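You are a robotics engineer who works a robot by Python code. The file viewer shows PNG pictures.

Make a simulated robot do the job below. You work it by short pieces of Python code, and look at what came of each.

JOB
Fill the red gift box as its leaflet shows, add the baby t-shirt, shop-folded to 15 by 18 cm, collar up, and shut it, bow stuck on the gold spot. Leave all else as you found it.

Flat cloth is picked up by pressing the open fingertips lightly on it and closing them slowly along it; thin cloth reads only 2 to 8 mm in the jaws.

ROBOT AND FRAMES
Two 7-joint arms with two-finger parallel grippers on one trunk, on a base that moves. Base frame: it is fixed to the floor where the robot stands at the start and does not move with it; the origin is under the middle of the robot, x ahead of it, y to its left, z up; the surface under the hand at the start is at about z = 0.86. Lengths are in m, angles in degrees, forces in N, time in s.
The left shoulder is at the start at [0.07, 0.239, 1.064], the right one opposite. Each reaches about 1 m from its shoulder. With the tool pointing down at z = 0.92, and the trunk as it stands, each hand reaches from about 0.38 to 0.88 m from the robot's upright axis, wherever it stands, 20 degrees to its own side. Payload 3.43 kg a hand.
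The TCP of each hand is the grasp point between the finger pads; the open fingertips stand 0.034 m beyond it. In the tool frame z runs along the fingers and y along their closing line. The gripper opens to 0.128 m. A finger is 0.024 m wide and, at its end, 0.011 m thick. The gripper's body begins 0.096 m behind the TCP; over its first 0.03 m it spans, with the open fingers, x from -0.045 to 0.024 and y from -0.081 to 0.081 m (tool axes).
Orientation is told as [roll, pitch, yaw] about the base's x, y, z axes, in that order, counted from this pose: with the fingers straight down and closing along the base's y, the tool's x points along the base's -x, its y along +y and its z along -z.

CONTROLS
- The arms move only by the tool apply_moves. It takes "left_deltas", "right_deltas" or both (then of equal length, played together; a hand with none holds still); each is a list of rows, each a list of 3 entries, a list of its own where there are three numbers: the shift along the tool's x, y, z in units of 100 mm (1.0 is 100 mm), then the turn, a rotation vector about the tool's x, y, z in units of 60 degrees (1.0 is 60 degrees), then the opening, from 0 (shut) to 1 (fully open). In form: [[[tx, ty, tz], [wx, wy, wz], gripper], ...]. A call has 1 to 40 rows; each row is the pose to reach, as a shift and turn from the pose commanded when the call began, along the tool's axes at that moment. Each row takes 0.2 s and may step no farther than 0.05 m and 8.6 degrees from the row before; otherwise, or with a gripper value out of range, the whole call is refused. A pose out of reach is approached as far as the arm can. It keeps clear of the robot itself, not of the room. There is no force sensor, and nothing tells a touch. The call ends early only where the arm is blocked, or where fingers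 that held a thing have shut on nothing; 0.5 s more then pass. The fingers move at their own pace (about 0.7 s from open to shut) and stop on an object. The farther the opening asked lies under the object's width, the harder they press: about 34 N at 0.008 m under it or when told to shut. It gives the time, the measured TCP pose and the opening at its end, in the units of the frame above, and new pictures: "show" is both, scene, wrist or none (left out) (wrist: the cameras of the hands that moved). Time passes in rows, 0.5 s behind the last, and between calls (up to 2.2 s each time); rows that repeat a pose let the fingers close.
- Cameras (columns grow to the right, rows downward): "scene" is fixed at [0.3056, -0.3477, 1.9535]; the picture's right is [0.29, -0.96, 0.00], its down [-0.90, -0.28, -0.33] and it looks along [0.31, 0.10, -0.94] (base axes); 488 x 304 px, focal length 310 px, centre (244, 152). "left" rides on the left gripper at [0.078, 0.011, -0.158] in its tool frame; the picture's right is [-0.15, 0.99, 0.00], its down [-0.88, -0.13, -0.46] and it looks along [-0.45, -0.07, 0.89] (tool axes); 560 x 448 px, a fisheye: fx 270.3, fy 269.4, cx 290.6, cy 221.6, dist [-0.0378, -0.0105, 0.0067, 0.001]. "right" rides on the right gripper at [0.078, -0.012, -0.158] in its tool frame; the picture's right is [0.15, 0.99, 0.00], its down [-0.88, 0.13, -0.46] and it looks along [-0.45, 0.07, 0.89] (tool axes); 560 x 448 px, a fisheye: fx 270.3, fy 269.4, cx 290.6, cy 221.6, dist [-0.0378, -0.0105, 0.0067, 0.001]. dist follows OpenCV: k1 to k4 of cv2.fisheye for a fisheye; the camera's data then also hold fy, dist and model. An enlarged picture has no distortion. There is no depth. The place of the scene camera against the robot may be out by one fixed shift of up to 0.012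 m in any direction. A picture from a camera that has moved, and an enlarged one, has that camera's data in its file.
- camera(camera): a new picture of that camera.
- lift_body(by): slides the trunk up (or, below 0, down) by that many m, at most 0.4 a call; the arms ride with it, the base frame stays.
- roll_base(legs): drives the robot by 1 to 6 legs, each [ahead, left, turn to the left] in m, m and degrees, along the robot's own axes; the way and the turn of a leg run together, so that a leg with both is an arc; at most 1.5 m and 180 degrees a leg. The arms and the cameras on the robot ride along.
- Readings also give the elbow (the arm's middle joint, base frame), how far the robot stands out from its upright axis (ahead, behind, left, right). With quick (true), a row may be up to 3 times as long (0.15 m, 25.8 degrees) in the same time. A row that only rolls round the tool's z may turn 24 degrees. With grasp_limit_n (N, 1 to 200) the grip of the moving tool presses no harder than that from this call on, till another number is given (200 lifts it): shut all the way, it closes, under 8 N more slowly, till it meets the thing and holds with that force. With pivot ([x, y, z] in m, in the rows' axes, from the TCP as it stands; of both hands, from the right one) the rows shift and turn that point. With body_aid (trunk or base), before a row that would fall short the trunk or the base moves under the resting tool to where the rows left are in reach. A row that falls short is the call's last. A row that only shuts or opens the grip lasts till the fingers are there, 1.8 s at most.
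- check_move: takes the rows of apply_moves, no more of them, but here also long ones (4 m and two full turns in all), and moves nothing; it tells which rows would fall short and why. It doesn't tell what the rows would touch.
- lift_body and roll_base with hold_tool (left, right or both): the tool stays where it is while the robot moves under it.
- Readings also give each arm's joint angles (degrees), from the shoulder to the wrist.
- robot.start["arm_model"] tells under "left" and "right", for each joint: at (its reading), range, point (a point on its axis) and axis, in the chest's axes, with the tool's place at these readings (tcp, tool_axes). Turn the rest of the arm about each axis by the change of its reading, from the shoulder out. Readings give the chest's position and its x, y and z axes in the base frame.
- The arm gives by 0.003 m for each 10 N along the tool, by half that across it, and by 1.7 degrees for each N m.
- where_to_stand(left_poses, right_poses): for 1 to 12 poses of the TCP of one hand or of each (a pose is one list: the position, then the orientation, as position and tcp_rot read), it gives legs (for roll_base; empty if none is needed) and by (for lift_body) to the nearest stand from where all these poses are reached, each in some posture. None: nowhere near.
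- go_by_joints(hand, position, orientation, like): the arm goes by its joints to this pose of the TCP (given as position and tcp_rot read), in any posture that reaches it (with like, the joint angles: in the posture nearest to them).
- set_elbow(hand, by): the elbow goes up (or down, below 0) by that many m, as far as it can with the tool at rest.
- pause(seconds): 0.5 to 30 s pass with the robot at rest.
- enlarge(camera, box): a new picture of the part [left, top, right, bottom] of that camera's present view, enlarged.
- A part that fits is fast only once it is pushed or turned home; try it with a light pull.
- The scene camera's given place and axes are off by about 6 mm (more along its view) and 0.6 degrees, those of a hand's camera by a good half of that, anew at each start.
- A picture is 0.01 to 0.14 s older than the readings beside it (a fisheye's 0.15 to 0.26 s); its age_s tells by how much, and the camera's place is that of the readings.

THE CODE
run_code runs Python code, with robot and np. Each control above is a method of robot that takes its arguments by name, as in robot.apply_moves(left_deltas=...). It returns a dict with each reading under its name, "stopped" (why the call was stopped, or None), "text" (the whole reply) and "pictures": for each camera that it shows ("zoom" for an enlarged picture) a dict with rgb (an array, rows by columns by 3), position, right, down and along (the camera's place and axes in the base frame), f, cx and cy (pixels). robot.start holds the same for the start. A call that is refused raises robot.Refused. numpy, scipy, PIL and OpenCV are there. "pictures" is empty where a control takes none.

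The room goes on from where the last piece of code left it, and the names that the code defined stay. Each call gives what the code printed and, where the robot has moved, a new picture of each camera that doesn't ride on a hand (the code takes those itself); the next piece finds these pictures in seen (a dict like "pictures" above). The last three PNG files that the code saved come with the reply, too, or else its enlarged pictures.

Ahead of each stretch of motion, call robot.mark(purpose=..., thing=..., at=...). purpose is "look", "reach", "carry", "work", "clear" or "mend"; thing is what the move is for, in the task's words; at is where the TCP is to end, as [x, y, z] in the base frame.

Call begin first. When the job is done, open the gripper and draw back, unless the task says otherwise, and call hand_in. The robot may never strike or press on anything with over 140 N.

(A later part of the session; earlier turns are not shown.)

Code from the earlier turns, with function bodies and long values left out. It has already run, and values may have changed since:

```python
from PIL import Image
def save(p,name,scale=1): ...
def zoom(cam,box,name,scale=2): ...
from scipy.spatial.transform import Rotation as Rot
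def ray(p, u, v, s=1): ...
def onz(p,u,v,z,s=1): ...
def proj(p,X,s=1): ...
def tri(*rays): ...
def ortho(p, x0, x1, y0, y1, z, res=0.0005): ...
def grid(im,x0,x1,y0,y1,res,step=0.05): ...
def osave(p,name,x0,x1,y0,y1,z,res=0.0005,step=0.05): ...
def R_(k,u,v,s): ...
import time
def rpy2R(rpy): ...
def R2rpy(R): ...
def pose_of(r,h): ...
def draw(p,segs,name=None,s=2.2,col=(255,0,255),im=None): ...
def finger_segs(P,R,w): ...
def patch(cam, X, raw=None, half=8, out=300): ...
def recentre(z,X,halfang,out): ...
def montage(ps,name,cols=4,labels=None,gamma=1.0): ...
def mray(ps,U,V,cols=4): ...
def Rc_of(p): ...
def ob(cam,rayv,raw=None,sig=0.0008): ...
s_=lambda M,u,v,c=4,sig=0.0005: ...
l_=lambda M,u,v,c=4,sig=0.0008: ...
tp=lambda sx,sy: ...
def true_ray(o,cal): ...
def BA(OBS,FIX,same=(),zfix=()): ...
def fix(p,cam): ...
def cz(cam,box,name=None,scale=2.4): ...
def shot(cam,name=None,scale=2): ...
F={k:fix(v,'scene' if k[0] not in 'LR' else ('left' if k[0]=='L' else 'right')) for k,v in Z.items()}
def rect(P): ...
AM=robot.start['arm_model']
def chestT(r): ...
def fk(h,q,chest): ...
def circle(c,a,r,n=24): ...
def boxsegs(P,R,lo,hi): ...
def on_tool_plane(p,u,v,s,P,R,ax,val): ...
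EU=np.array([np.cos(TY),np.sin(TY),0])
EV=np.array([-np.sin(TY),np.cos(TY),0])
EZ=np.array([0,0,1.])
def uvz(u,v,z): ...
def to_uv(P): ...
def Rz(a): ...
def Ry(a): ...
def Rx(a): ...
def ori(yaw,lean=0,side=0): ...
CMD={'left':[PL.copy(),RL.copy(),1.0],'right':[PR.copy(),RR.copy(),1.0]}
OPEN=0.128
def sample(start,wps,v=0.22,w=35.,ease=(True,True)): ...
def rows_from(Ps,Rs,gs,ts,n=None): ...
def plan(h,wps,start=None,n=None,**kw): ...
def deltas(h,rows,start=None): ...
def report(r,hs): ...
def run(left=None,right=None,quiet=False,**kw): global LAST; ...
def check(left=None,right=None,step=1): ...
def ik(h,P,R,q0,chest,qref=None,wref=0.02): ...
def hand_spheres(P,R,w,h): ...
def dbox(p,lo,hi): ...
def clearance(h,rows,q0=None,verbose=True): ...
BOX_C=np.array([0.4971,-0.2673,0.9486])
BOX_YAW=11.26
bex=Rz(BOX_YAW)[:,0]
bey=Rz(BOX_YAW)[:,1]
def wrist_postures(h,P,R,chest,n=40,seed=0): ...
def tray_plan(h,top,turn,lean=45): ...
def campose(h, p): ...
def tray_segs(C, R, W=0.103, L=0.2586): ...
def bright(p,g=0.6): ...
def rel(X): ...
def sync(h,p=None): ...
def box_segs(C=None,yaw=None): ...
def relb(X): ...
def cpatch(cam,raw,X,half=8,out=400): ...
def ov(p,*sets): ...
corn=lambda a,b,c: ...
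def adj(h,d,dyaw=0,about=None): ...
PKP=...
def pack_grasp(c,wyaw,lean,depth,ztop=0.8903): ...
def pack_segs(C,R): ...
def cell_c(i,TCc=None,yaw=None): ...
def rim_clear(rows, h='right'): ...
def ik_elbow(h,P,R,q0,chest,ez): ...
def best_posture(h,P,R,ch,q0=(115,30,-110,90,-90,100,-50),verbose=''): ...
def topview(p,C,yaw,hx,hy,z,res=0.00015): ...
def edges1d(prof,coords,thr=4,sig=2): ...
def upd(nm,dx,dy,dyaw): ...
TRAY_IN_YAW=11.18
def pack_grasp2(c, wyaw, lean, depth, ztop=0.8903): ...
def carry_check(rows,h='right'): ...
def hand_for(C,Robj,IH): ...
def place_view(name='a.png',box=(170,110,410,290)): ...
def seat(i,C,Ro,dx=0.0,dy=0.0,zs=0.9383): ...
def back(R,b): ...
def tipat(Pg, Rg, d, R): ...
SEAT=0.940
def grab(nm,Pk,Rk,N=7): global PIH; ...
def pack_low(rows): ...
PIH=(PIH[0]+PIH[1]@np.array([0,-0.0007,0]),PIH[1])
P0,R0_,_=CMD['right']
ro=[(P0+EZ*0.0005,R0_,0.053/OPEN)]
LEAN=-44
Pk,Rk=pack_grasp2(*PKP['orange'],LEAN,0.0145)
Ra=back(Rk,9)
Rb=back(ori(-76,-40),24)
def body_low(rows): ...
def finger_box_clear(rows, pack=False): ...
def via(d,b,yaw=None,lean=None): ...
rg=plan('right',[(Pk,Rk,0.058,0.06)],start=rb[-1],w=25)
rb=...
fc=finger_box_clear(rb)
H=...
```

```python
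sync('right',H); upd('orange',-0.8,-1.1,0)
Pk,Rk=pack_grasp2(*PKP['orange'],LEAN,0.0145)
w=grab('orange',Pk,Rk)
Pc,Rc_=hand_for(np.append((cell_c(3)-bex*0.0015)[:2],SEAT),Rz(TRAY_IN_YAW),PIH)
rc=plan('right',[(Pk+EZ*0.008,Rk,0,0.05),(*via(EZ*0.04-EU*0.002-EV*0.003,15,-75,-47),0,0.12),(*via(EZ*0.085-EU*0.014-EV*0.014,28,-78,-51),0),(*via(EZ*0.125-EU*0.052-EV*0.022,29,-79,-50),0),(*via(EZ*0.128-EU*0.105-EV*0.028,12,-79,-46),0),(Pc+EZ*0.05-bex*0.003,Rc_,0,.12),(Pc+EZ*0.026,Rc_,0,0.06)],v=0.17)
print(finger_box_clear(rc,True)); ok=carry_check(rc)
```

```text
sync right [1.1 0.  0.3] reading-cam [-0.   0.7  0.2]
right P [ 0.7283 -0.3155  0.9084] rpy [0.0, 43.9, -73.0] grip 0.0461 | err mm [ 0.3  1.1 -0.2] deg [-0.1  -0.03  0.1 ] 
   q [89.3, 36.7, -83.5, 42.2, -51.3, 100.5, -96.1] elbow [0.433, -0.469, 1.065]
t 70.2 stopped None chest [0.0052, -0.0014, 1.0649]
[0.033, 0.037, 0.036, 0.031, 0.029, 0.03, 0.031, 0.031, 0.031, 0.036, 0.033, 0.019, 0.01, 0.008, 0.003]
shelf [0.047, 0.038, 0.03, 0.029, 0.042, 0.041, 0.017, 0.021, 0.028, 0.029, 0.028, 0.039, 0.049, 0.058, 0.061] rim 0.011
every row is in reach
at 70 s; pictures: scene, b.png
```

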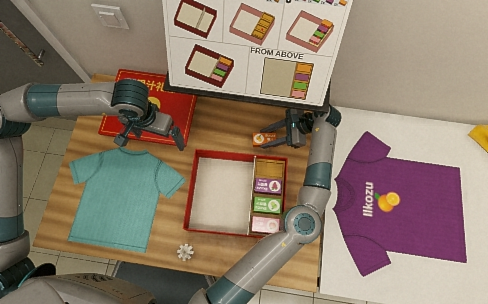

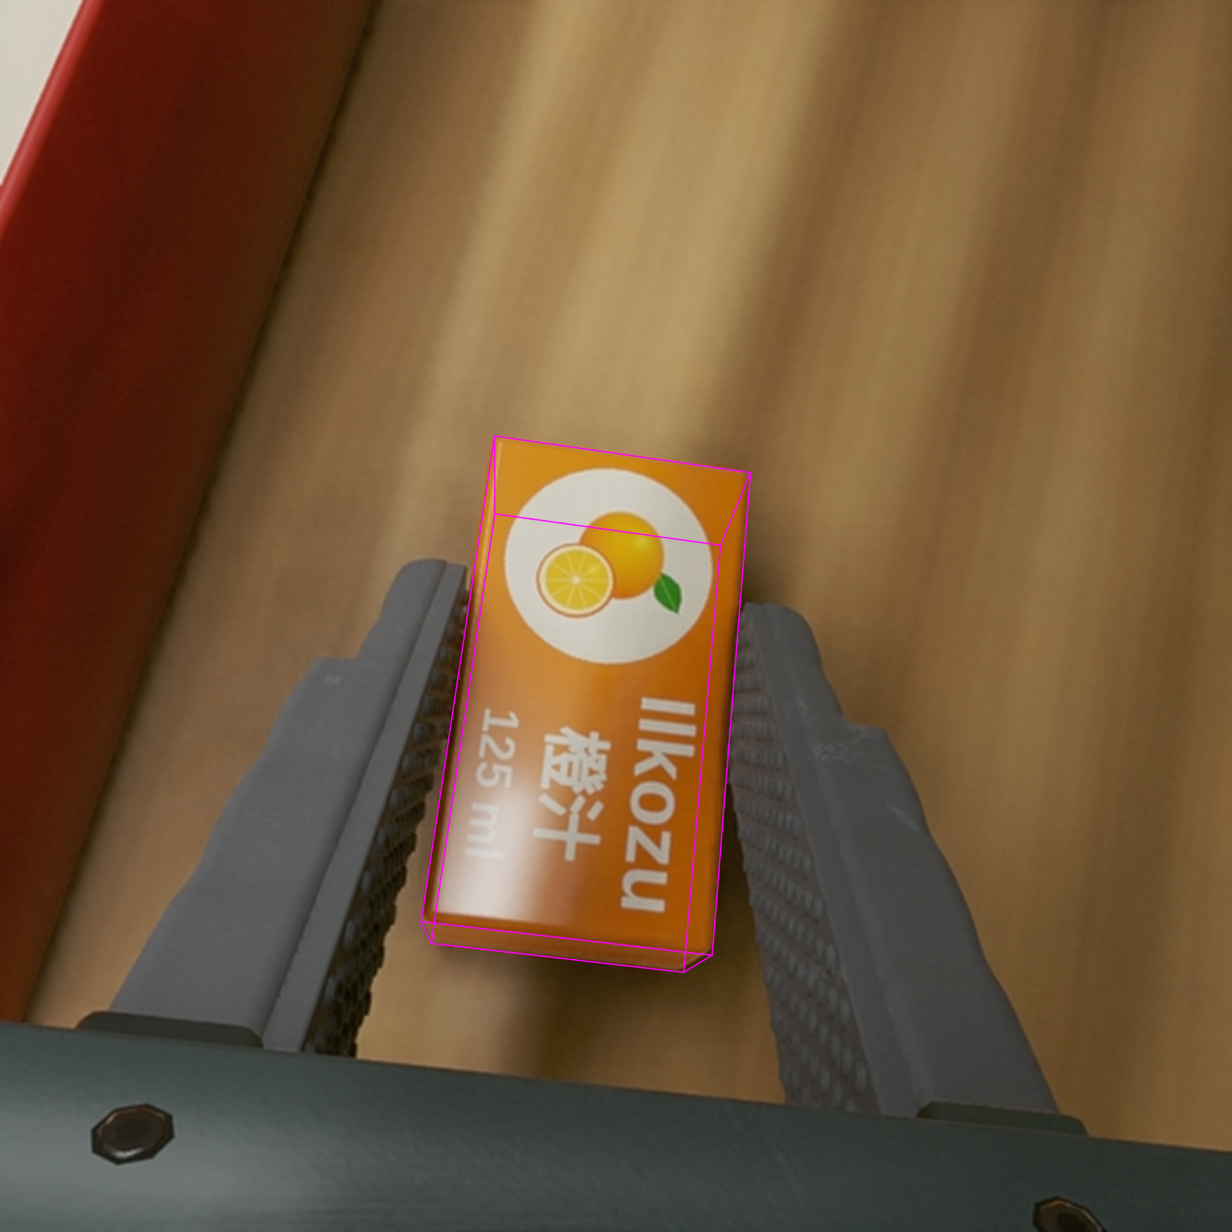

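```python
rc=plan('right',[(Pk+EZ*0.008,Rk,0,0.05),(*via(EZ*0.04-EU*0.003-EV*0.003,15,-75,-47),0,0.12),(*via(EZ*0.083-EU*0.02-EV*0.014,28,-78,-51),0),(*via(EZ*0.116-EU*0.057-EV*0.022,28,-79,-50),0),(*via(EZ*0.121-EU*0.108-EV*0.028,12,-79,-46),0),(Pc+EZ*0.048-bex*0.003,Rc_,0,.12),(Pc+EZ*0.027,Rc_,0,0.06)],v=0.17)
fc=finger_box_clear(rc,True); print(fc)
if carry_check(rc) and min(fc[:-3])>0.009:
    robot.mark(purpose='carry',thing='orange juice carton',at=list(map(float,Pc)))
    r=run(right=rc)
    Hc,C,Ro=place_view()
```

```text
[0.033, 0.037, 0.036, 0.029, 0.025, 0.025, 0.024, 0.02, 0.028, 0.03, 0.021, 0.011, 0.01, 0.004]
shelf [0.047, 0.038, 0.03, 0.03, 0.048, 0.039, 0.024, 0.032, 0.035, 0.033, 0.037, 0.048, 0.057, 0.061] rim 0.012
every row is in reach
right P [ 0.6123 -0.3622  0.9849] rpy [-0.1, 43.8, -78.9] grip 0.0461 | err mm [-0.5  1.3  0.1] deg [-0.16  0.07 -0.12] 
   q [94.0, 59.2, -81.3, 77.2, -47.4, 94.1, -76.8] elbow [0.316, -0.591, 1.089]
t 73.4 stopped None chest [0.0047, -0.0018, 1.0662]
carton rel. tray [94.4  0.6 46.2] rot [-0.14  0.1  -0.07]
at 73 s; pictures: scene, a.png
```

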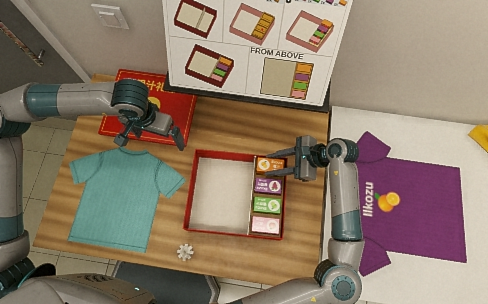

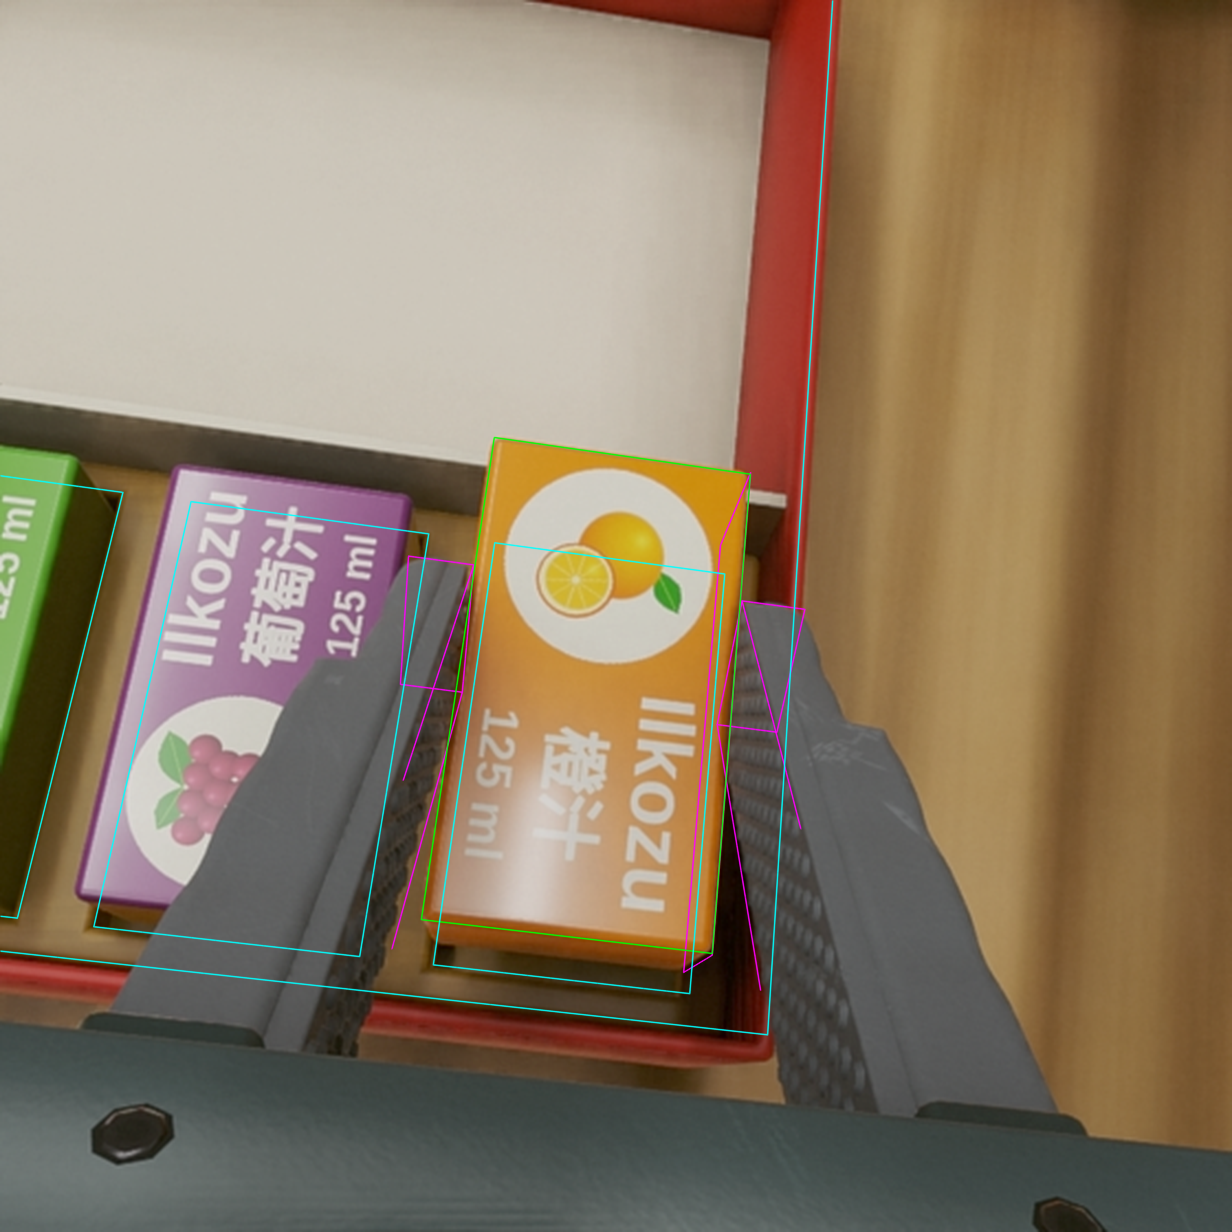

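```python
seat(3,C,Ro,dx=-0.0013,dy=-0.0003,zs=0.9394)
Hc,C,Ro=place_view('a.png')
```

```text
right P [ 0.6128 -0.3633  0.9583] rpy [0.1, 43.7, -78.8] grip 0.0461 | err mm [-0.6  0.9  0.8] deg [-0.23 -0.09 -0.23] 
   q [91.3, 59.7, -81.4, 77.8, -48.2, 92.1, -78.6] elbow [0.314, -0.593, 1.077]
t 75.0 stopped None chest [0.0044, -0.0019, 1.0662]
carton rel. tray [94.7 -0.5 19.6] rot [-0.15 -0.02 -0.12]
at 75 s; pictures: scene, a.png
```

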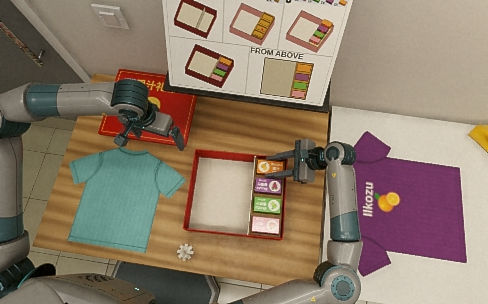

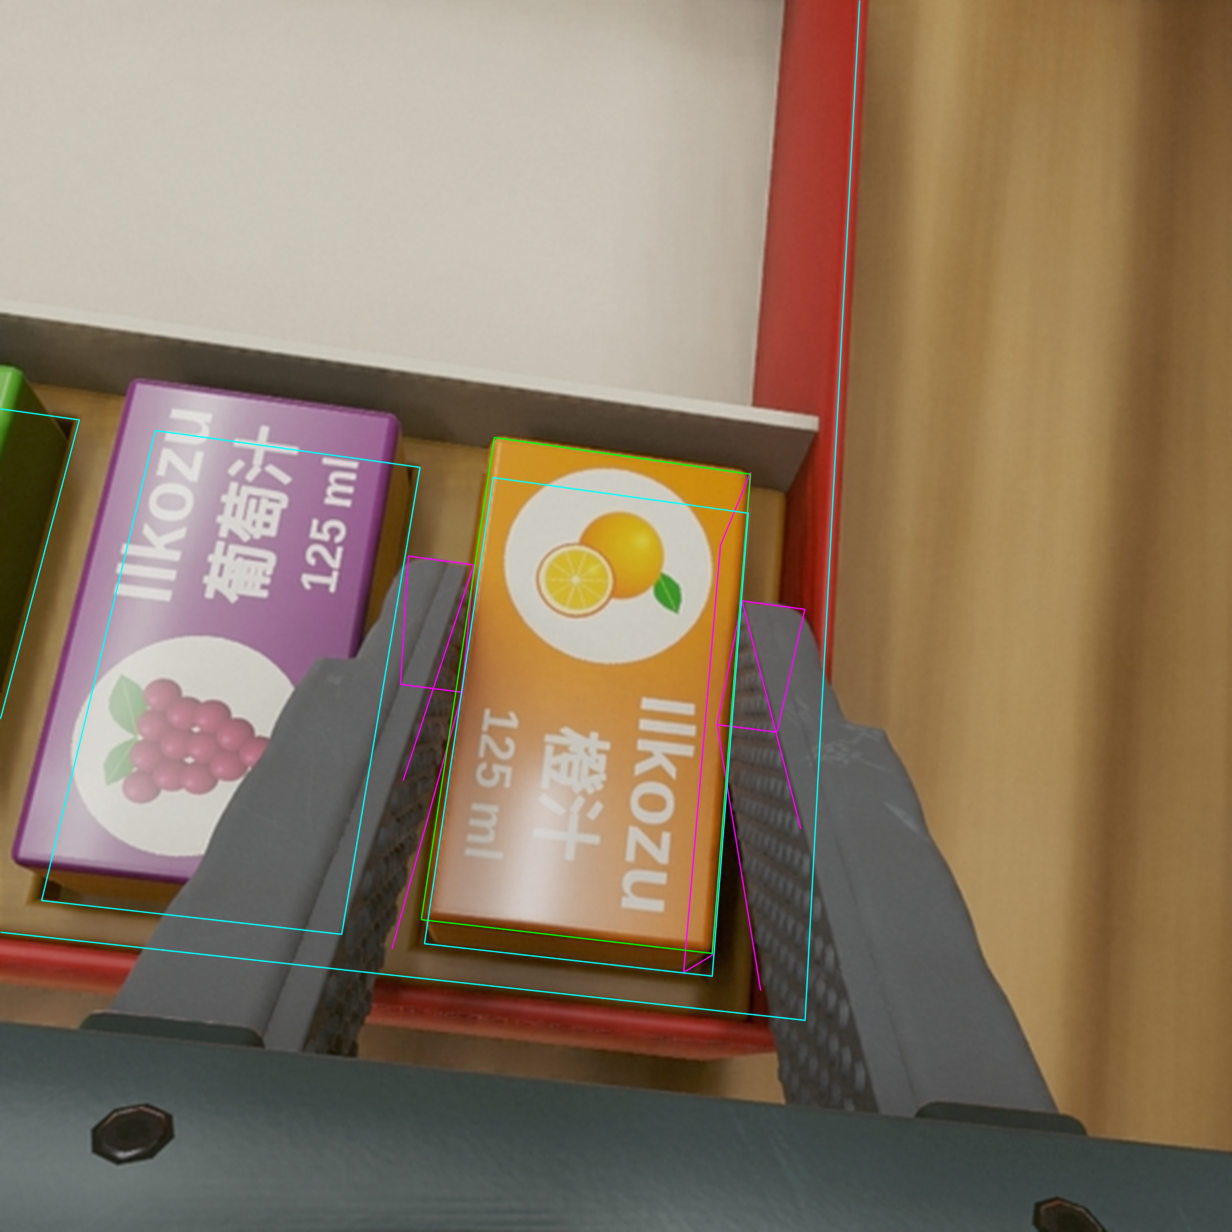

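```python
SY=8.36; ES=Rz(SY)[:,0]; ET=Rz(SY)[:,1]; SO=np.array([0.2085,0.1034,0.0])
def st(s,t,z): return SO+s*ES+t*ET+z*EZ
def to_st(P): P=np.array(P)-SO; return np.stack([P@ES,P@ET,P@EZ],-1)
def cori(h,lean,yaw=None,fwd=0):
    # closing along the shirt's length; lean>0: wrist to the left of the tips; camera inward
    yaw=SY if yaw is None else yaw
    R=ori(yaw-90,lean) if h=='right' else ori(yaw+90,-lean)
    return Rot.from_rotvec(np.radians(fwd)*Rz(yaw)[:,1]).as_matrix()@R
def tip(Pt,R): return np.array(Pt)-R@np.array([0,0,.034]),R
def bxy(a,b,z): return np.append((BOX_C+a*bex+b*bey)[:2],z)
POSES={'right':[('R sleeve pick',tip(st(.247,-.19,.862),cori('right',-12))),('R sleeve end',tip(st(.247,.03,.875),cori('right',35))),
 ('L hem pick',tip(st(.025,.13,.862),cori('right',10))),('L hem end',tip(st(.025,.03,.875),cori('right',-40))),
 ('half pick',tip(st(.025,-.05,.862),cori('right',-18))),('half end',tip(st(.33,-.05,.875),cori('right',-18))),('lift',tip(st(.2,-.05,1.15),cori('right',-18))),
 ('box far',tip(bxy(.07,0,1.15),cori('right',-18,11.26))),('box near',tip(bxy(-.08,0,.885),cori('right',-18,11.26))),('bow',tip([.268,-.156,.865],cori('right',0))),('spot',tip(bxy(0,0,.96),cori('right',0)))],
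'left':[('R hem pick',tip(st(.025,-.13,.862),cori('left',-15))),('R hem end',tip(st(.025,-.03,.875),cori('left',40))),
 ('L sleeve pick',tip(st(.247,.19,.862),cori('left',20))),('L sleeve end',tip(st(.247,-.03,.875),cori('left',-35))),
 ('half pick',tip(st(.025,.05,.862),cori('left',18))),('half end',tip(st(.33,.05,.875),cori('left',18))),('lift',tip(st(.2,.05,1.15),cori('left',18))),
 ('box far',tip(bxy(.07,.105,1.15),cori('left',18,11.26))),('box near',tip(bxy(-.08,.105,.885),cori('left',18,11.26)))]}
def margin(h,P,R,ch):
    rng=np.array(AM[h]['range']); best=None
    for ez in (1.1,1.2,1.3,1.4,1.5):
        q,e=ik_elbow(h,P,R,np.array([110,20,-100,90,-70,90,-30.]),ch,ez)
        if e<0.003:
            m=np.minimum(q-rng[:,0],rng[:,1]-q)
            if best is None or m.min()>best[0]: best=(m.min(),int(m.argmin())+1)
    return best
for (bx,by,yaw,dz) in ((-0.15,-0.02,0,0.0),(-0.15,-0.02,0,0.12),(-0.15,0.0,0,0.18),(-0.16,-0.02,8,0.12)):
    ch=(np.array([bx+.006,by-.002,1.061+dz]),Rz(yaw)); print((bx,by,yaw,dz))
    for h in POSES:
        print('  ',h,[(n,None if (m:=margin(h,*p,ch)) is None else (int(m[0]),m[1])) for n,p in POSES[h]])
```

```text
(-0.15, -0.02, 0, 0.0)
   right [('R sleeve pick', (33, 3)), ('R sleeve end', None), ('L hem pick', None), ('L hem end', (15, 4)), ('half pick', (17, 4)), ('half end', (25, 2)), ('lift', (24, 6)), ('box far', (10, 6)), ('box near', (29, 6)), ('bow', (9, 4)), ('spot', (21, 6))]
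   left [('R hem pick', (26, 6)), ('R hem end', None), ('L sleeve pick', (37, 6)), ('L sleeve end', (11, 6)), ('half pick', None), ('half end', (34, 6)), ('lift', (24, 6)), ('box far', (11, 2)), ('box near', (29, 2))]
(-0.15, -0.02, 0, 0.12)
   right [('R sleeve pick', (42, 3)), ('R sleeve end', None), ('L hem pick', None), ('L hem end', (17, 4)), ('half pick', (17, 4)), ('half end', (25, 2)), ('lift', (33, 2)), ('box far', (13, 6)), ('box near', (39, 4)), ('bow', (9, 4)), ('spot', (30, 3))]
   left [('R hem pick', (24, 6)), ('R hem end', None), ('L sleeve pick', (35, 6)), ('L sleeve end', (9, 3)), ('half pick', None), ('half end', (41, 3)), ('lift', (27, 3)), ('box far', (22, 2)), ('box near', (29, 2))]
(-0.15, 0.0, 0, 0.18)
   right [('R sleeve pick', (47, 3)), ('R sleeve end', None), ('L hem pick', None), ('L hem end', (19, 4)), ('half pick', (17, 4)), ('half end', (27, 2)), ('lift', (37, 2)), ('box far', (27, 3)), ('box near', (41, 4)), ('bow', (10, 4)), ('spot', (36, 3))]
   left [('R hem pick', (24, 6)), ('R hem end', (3, 4)), ('L sleeve pick', (41, 4)), ('L sleeve end', (12, 3)), ('half pick', None), ('half end', (49, 3)), ('lift', (33, 4)), ('box far', (21, 2)), ('box near', (26, 2))]
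(-0.16, -0.02, 8, 0.12)
   right [('R sleeve pick', (42, 3)), ('R sleeve end', None), ('L hem pick', (6, 2)), ('L hem end', (13, 4)), ('half pick', (12, 4)), ('half end', (36, 2)), ('lift', (43, 6)), ('box far', (14, 6)), ('box near', (35, 4)), ('bow', (4, 4)), ('spot', (25, 3))]
   left [('R hem pick', (20, 2)), ('R hem end', (6, 4)), ('L sleeve pick', (37, 3)), ('L sleeve end', (10, 6)), ('half pick', (5, 4)), ('half end', (41, 3)), ('lift', (34, 3)), ('box far', (7, 2)), ('box near', (19, 2))]
at 75 s; pictures: none, as the robot has not moved
```

```python
POSES['right'][1]=('R sleeve end',tip(st(.247,-.02,.875),cori('right',30)))
POSES['right'][0]=('R sleeve pick',tip(st(.247,-.19,.862),cori('right',-12)))
POSES['left'][3]=('L sleeve end',tip(st(.247,.02,.875),cori('left',-30)))
POSES['left'][1]=('R hem end',tip(st(.025,-.03,.875),cori('left',35)))
POSES['right'][3]=('L hem end',tip(st(.025,.03,.875),cori('right',-35)))
POSES['right'].append(('R sleeve end2',tip(st(.247,.025,.875),cori('right',25))))
POSES['left'].append(('L sleeve end2',tip(st(.247,-.025,.875),cori('left',-25))))
t0=time.time()
for (bx,by,yaw,dz) in ((-0.19,0.0,8,0.16),(-0.20,0.03,8,0.16),(-0.17,0.03,8,0.22),(-0.2,0.06,0,0.16),(-0.18,0.03,4,0.2)):
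    ch=(np.array([bx+.006,by-.002,1.061+dz]),Rz(yaw)); print((bx,by,yaw,dz))
    for h in POSES:
        print('  ',h,[(n,None if (m:=margin(h,*p,ch)) is None else (int(m[0]),m[1])) for n,p in POSES[h]])
print(time.time()-t0)
```

```text
(-0.19, 0.0, 8, 0.16)
   right [('R sleeve pick', (45, 3)), ('R sleeve end', (9, 2)), ('L hem pick', (8, 6)), ('L hem end', (18, 4)), ('half pick', (16, 4)), ('half end', (36, 2)), ('lift', (42, 6)), ('box far', (15, 3)), ('box near', (43, 4)), ('bow', (10, 4)), ('spot', (30, 3)), ('R sleeve end2', (5, 2))]
   left [('R hem pick', (18, 2)), ('R hem end', (13, 4)), ('L sleeve pick', (44, 3)), ('L sleeve end', (13, 6)), ('half pick', (11, 4)), ('half end', (45, 3)), ('lift', (40, 3)), ('box far', None), ('box near', (15, 2)), ('L sleeve end2', (16, 6))]
(-0.2, 0.03, 8, 0.16)
   right [('R sleeve pick', (46, 3)), ('R sleeve end', (14, 2)), ('L hem pick', (12, 2)), ('L hem end', (17, 4)), ('half pick', (15, 4)), ('half end', (39, 2)), ('lift', (41, 6)), ('box far', (10, 3)), ('box near', (42, 6)), ('bow', (11, 4)), ('spot', (29, 3)), ('R sleeve end2', (10, 2))]
   left [('R hem pick', (14, 2)), ('R hem end', (15, 4)), ('L sleeve pick', (44, 3)), ('L sleeve end', (13, 6)), ('half pick', (13, 4)), ('half end', (43, 2)), ('lift', (41, 3)), ('box far', None), ('box near', (10, 2)), ('L sleeve end2', (16, 6))]
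(-0.17, 0.03, 8, 0.22)
   right [('R sleeve pick', (46, 6)), ('R sleeve end', (12, 6)), ('L hem pick', (11, 2)), ('L hem end', (17, 4)), ('half pick', (14, 4)), ('half end', (41, 2)), ('lift', (42, 6)), ('box far', (29, 6)), ('box near', (42, 6)), ('bow', (9, 4)), ('spot', (37, 6)), ('R sleeve end2', (12, 2))]
   left [('R hem pick', (14, 2)), ('R hem end', (14, 4)), ('L sleeve pick', (52, 6)), ('L sleeve end', (13, 3)), ('half pick', (12, 4)), ('half end', (46, 2)), ('lift', (41, 4)), ('box far', None), ('box near', (12, 2)), ('L sleeve end2', (14, 6))]
(-0.2, 0.06, 0, 0.16)
   right [('R sleeve pick', (45, 3)), ('R sleeve end', (6, 2)), ('L hem pick', (8, 6)), ('L hem end', (21, 4)), ('half pick', (19, 4)), ('half end', (29, 2)), ('lift', (40, 6)), ('box far', (5, 6)), ('box near', (40, 6)), ('bow', (16, 4)), ('spot', (30, 3)), ('R sleeve end2', (3, 2))]
   left [('R hem pick', (18, 2)), ('R hem end', (10, 4)), ('L sleeve pick', (44, 3)), ('L sleeve end', (12, 6)), ('half pick', (8, 4)), ('half end', (46, 3)), ('lift', (39, 3)), ('box far', None), ('box near', (17, 2)), ('L sleeve end2', (15, 6))]
(-0.18, 0.03, 4, 0.2)
   right [('R sleeve pick', (46, 6)), ('R sleeve end', (9, 2)), ('L hem pick', (8, 6)), ('L hem end', (19, 4)), ('half pick', (17, 4)), ('half end', (34, 2)), ('lift', (41, 6)), ('box far', (26, 3)), ('box near', (42, 6)), ('bow', (12, 4)), ('spot', (37, 6)), ('R sleeve end2', (5, 2))]
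   left [('R hem pick', (18, 2)), ('R hem end', (11, 4)), ('L sleeve pick', (50, 4)), ('L sleeve end', (13, 3)), ('half pick', (9, 4)), ('half end', (49, 6)), ('lift', (40, 4)), ('box far', (3, 2)), ('box near', (16, 2)), ('L sleeve end2', (15, 3))]
16.258984565734863
at 75 s; pictures: none, as the robot has not moved
```

```python
for u,v in ((1025,315),(1040,265),(892,745),(1203,655)): print(onz(F['L2'],u,v,0.0,2.2))
A1=cz('left',[400,0,560,200],'a.png',1.8)
A2=cz('left',[180,0,400,60],'b.png',1.8)
A3=cz('scene',[0,150,200,304],'c.png',2.4)
```

```text
[-0.0066  1.4624  0.    ]
[-0.0599  1.4542  0.    ]
[0.6291 1.5513 0.    ]
[0.5489 2.1143 0.    ]
at 75 s; pictures: a.png, b.png, c.png
```

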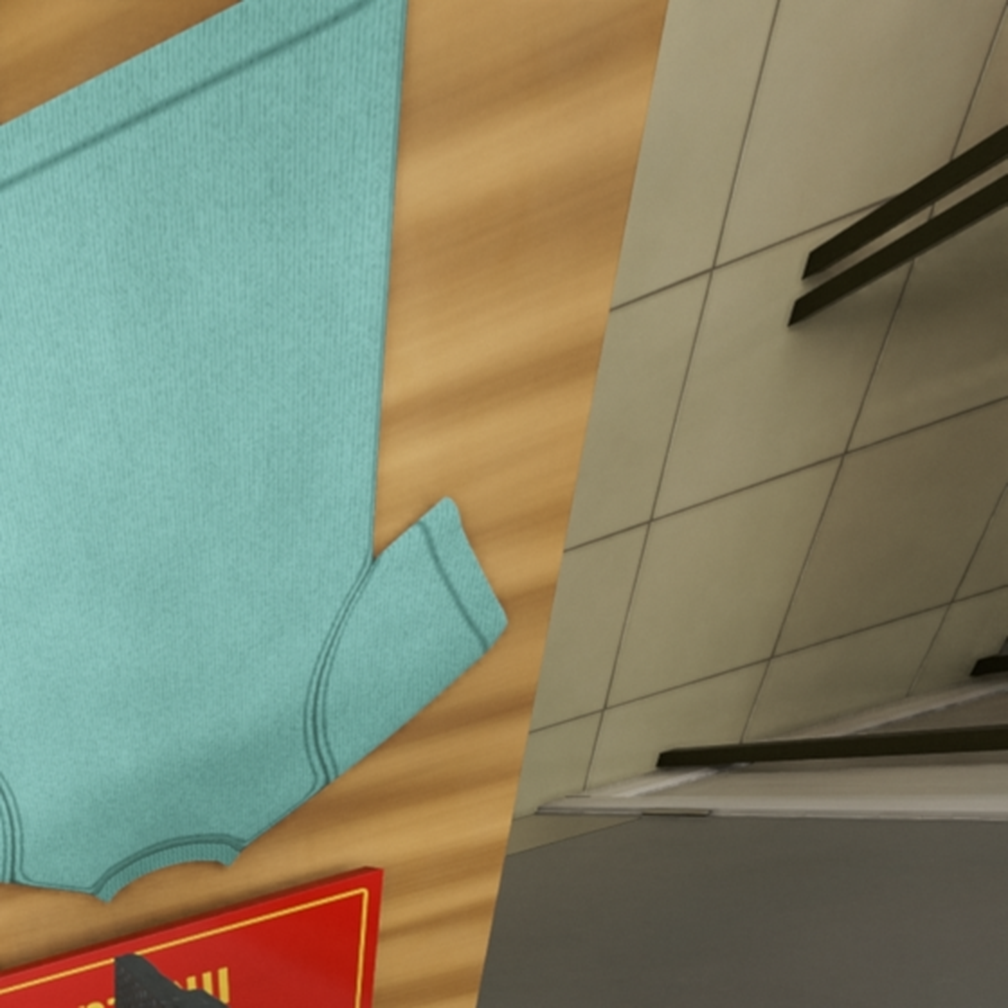

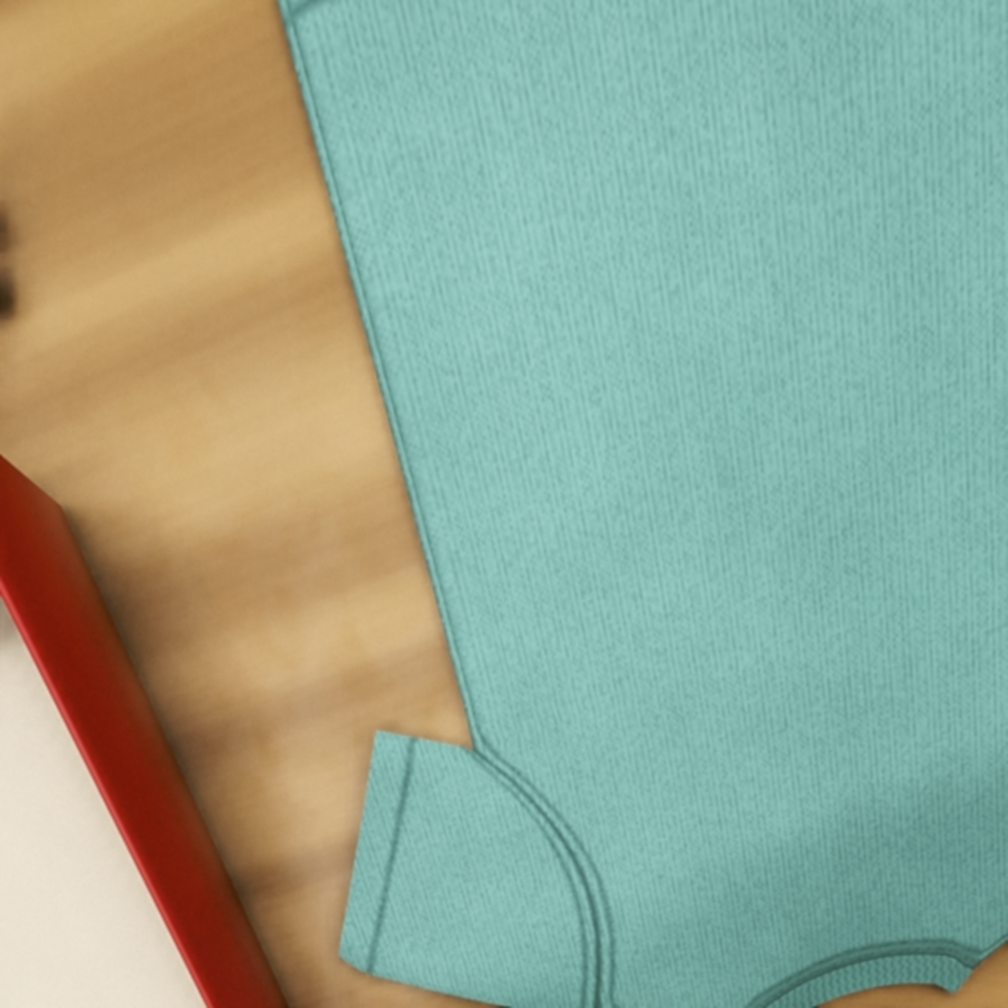

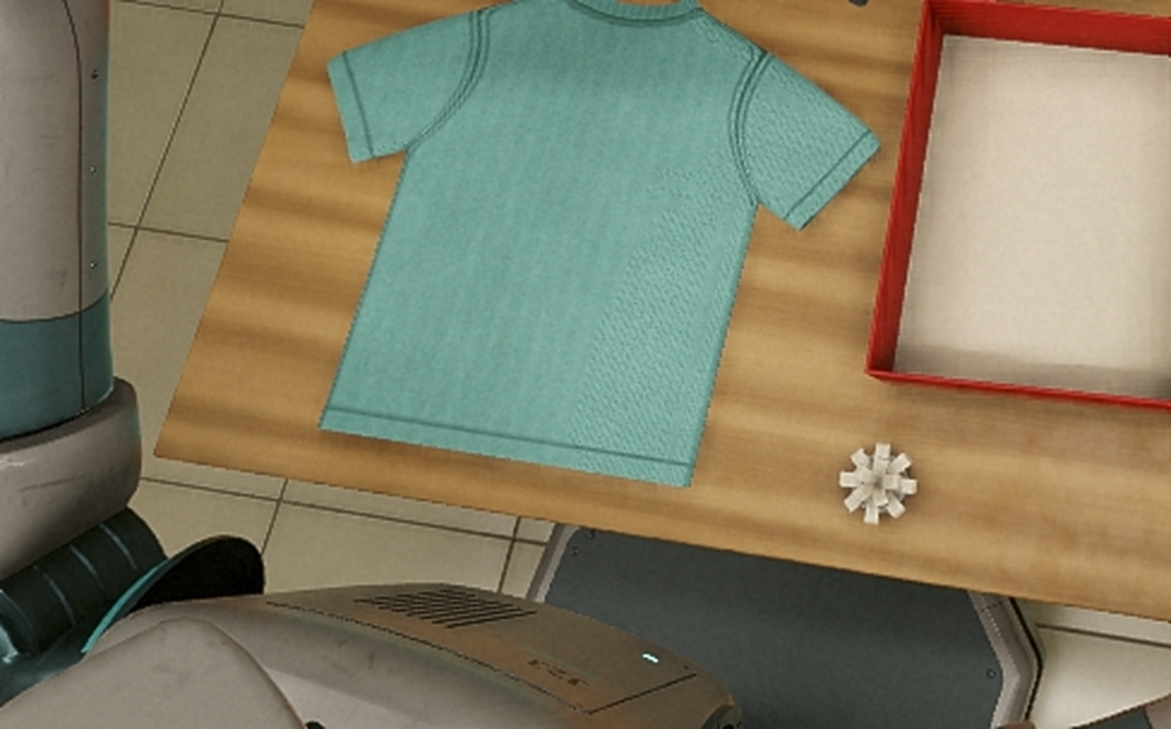

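```python
P0,R0_,_=CMD['right']
ro=[(P0-bex*0.0007+EZ*0.0005,R0_,0.0505/OPEN)]
rb=plan('right',[(ro[0][0]+EZ*0.032,R0_,0.0505,0.08),(ro[0][0]+EZ*0.075-bex*0.04+bey*0.015,ori(-80,-34),0.04,0.14)],start=ro[-1])
if carry_check(ro+rb):
    robot.mark(purpose='clear',thing='orange juice carton',at=list(map(float,rb[-1][0])))
    r=run(right=ro+rb)
    Sb=cz('scene',[235,148,305,245],'a.png',2.8)
```

```text
shelf [0.07, 0.067, 0.063, 0.055, 0.044, 0.046, 0.053] rim 0.057
every row is in reach
right P [ 0.5695 -0.3559  1.0326] rpy [0.1, 33.7, -80.1] grip 0.0389 | err mm [-1.   1.6 -0.4] deg [-0.28 -0.13 -0.16] 
   q [103.9, 62.1, -83.4, 88.7, -51.9, 96.0, -64.8] elbow [0.291, -0.603, 1.119]
t 77.4 stopped None chest [0.0043, -0.0018, 1.0603]
at 77 s; pictures: scene, a.png
```

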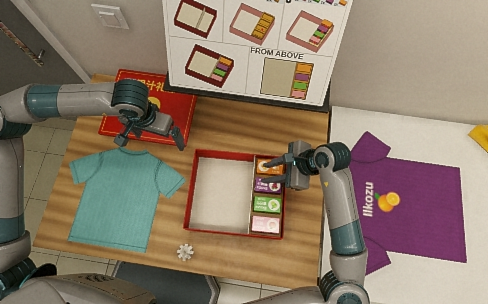

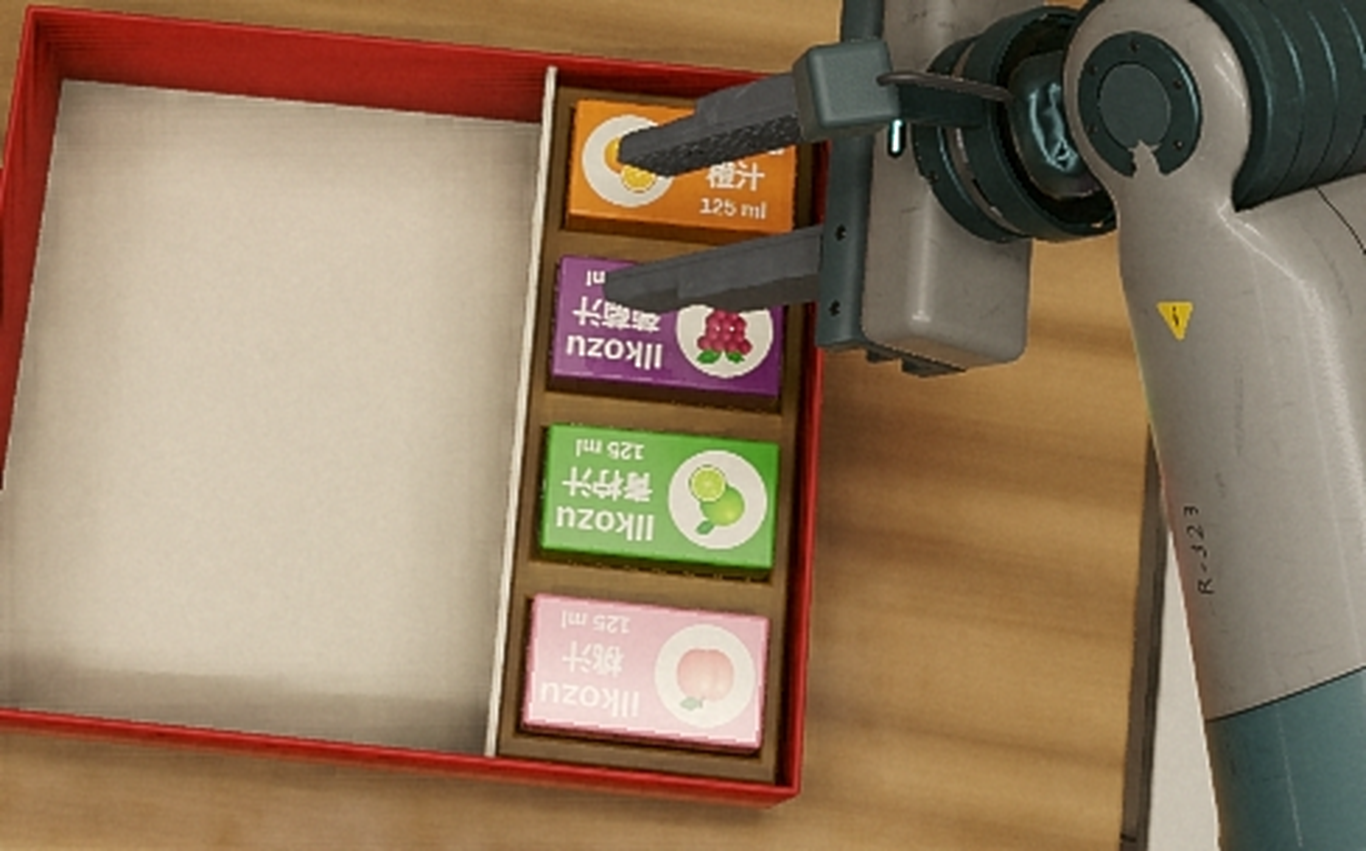

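```python
robot.mark(purpose='reach',thing='baby t-shirt',at=list(map(float,st(.247,-.19,.895))))
r=robot.roll_base(legs=[[-0.203,0.045,8.4]]); LAST=r; print(r['text'])
if not r['stopped']:
    r=robot.lift_body(by=0.16); LAST=r; print(r['text'])
def reset_cmd():
    for h in('left','right'):
        P,R=campose(h,shot(h)); CMD[h][0]=P; CMD[h][1]=R; print(h,P,R2rpy(R))
reset_cmd()
Hr=cz('right',[120,20,460,280]); Hl=cz('left',[20,100,300,300])
draw(Hr,box_segs()[1:2]+box_segs()[7:8]+box_segs()[13:14],'a.png',col=(0,255,255))
HL=shot('left','b.png')
```

```text
t: 79.7
left_position: [0.3486, 0.1038, 1.0942]
left_tcp_rot: [0.1, 0.1, 8.3]
left_grip_width: 0.1279
left_joint angles: [119.1, 13.5, -89.5, 86.4, -62.1, 98.6, -104.7]
left_elbow: [0.187, 0.398, 1.267]
right_position: [0.4107, -0.2402, 1.0319]
right_tcp_rot: [0.1, 33.7, -71.9]
right_grip_width: 0.0389
right_joint angles: [103.9, 62.1, -83.4, 88.6, -51.9, 96.0, -64.9]
right_elbow: [0.17, -0.524, 1.119]
trunk travel left (down, up): [-0.541, 0.399]
robot x, y, heading: [-0.2061, 0.03, 8.1]
stands out: [0.65, 0.3, 0.37, 0.68]
chest position: [-0.1997, 0.0295, 1.0602]
chest axes: [[0.9897, 0.143, -0.0045], [-0.143, 0.9897, 0.0018], [0.0047, -0.0012, 1.0]]
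t: 82.3
left_position: [0.3491, 0.1038, 1.2534]
left_tcp_rot: [0.1, 0.1, 8.3]
left_grip_width: 0.1279
left_joint angles: [118.9, 13.5, -89.4, 86.6, -62.2, 98.6, -104.6]
left_elbow: [0.188, 0.398, 1.426]
right_position: [0.4112, -0.24, 1.1913]
right_tcp_rot: [0.0, 33.7, -71.9]
right_grip_width: 0.0389
right_joint angles: [103.7, 62.1, -83.2, 88.7, -51.9, 96.0, -64.8]
right_elbow: [0.17, -0.524, 1.279]
trunk travel left (down, up): [-0.701, 0.239]
robot x, y, heading: [-0.2061, 0.03, 8.1]
stands out: [0.65, 0.3, 0.37, 0.68]
chest position: [-0.199, 0.0293, 1.2205]
chest axes: [[0.9897, 0.143, -0.0044], [-0.143, 0.9897, 0.0017], [0.0046, -0.0011, 1.0]]
left [0.349  0.1038 1.2534] [0.0617 0.1733 8.3121]
right [ 0.4112 -0.2407  1.1911] [  0.045   33.7352 -71.9184]
at 82 s; pictures: scene, a.png, b.png
```

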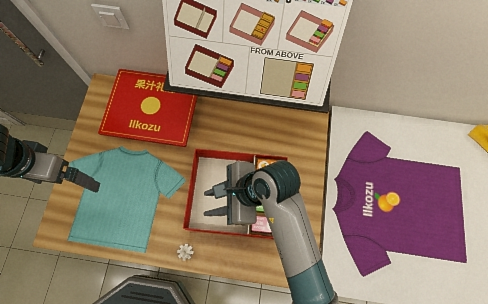

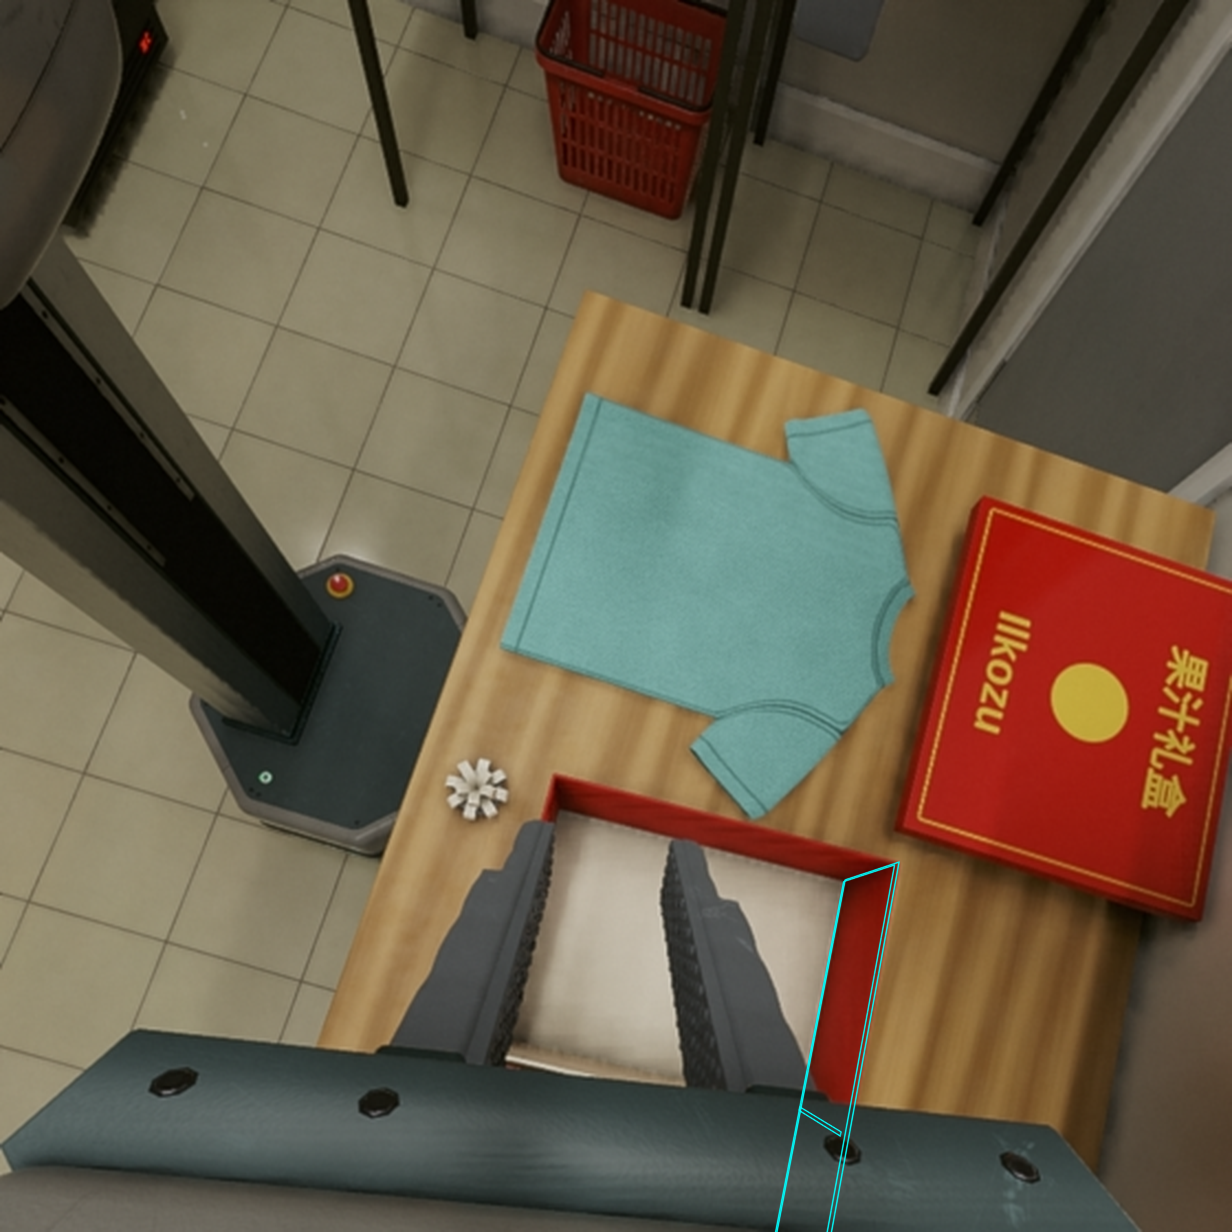

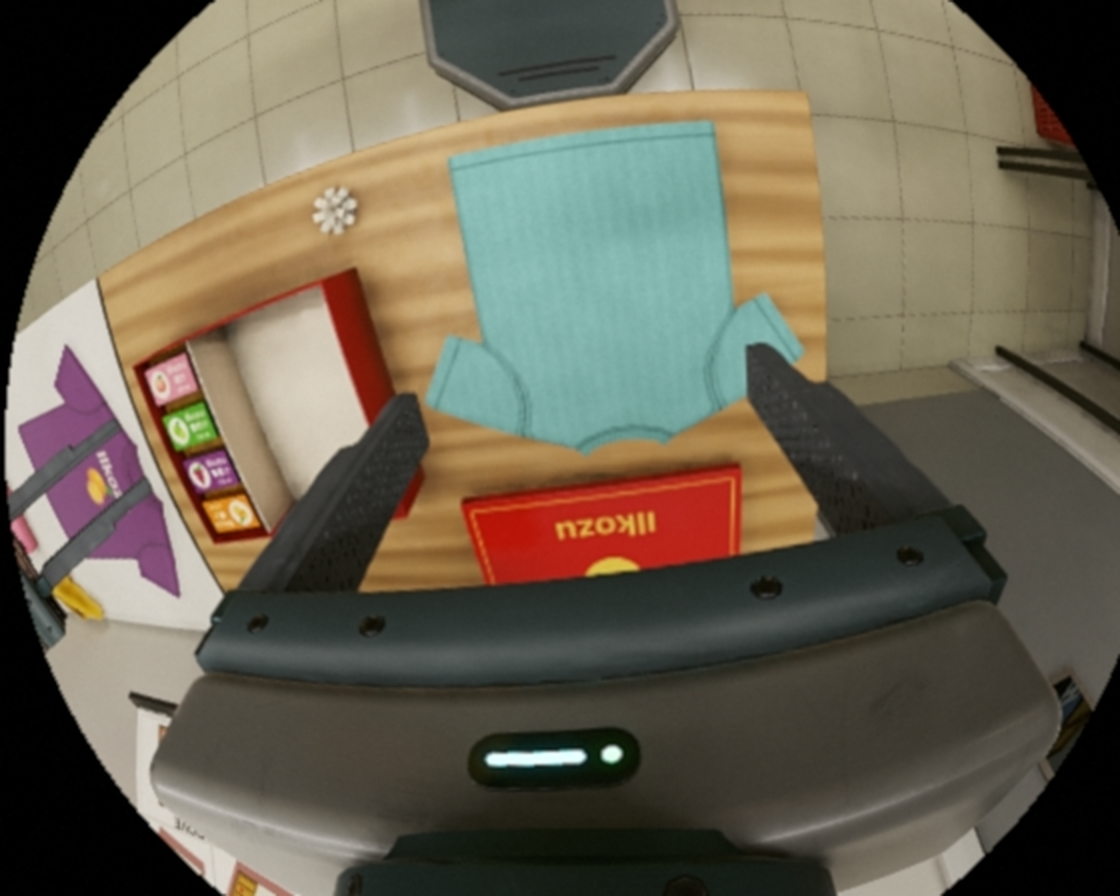

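```python
A1=cz('left',[60,380,160,448]); print(A1['f'],A1['cx'],A1['cy']); Image.fromarray(np.asarray(A1['rgb'])[::-1,::-1].astype(np.uint8)).resize((1100,1100),Image.LANCZOS).save('a.png')
SL=cz('scene',[92,62,205,152],'b.png',2.8)
```

```text
369.5 792.3 -232.7
at 82 s; pictures: a.png, b.png
```

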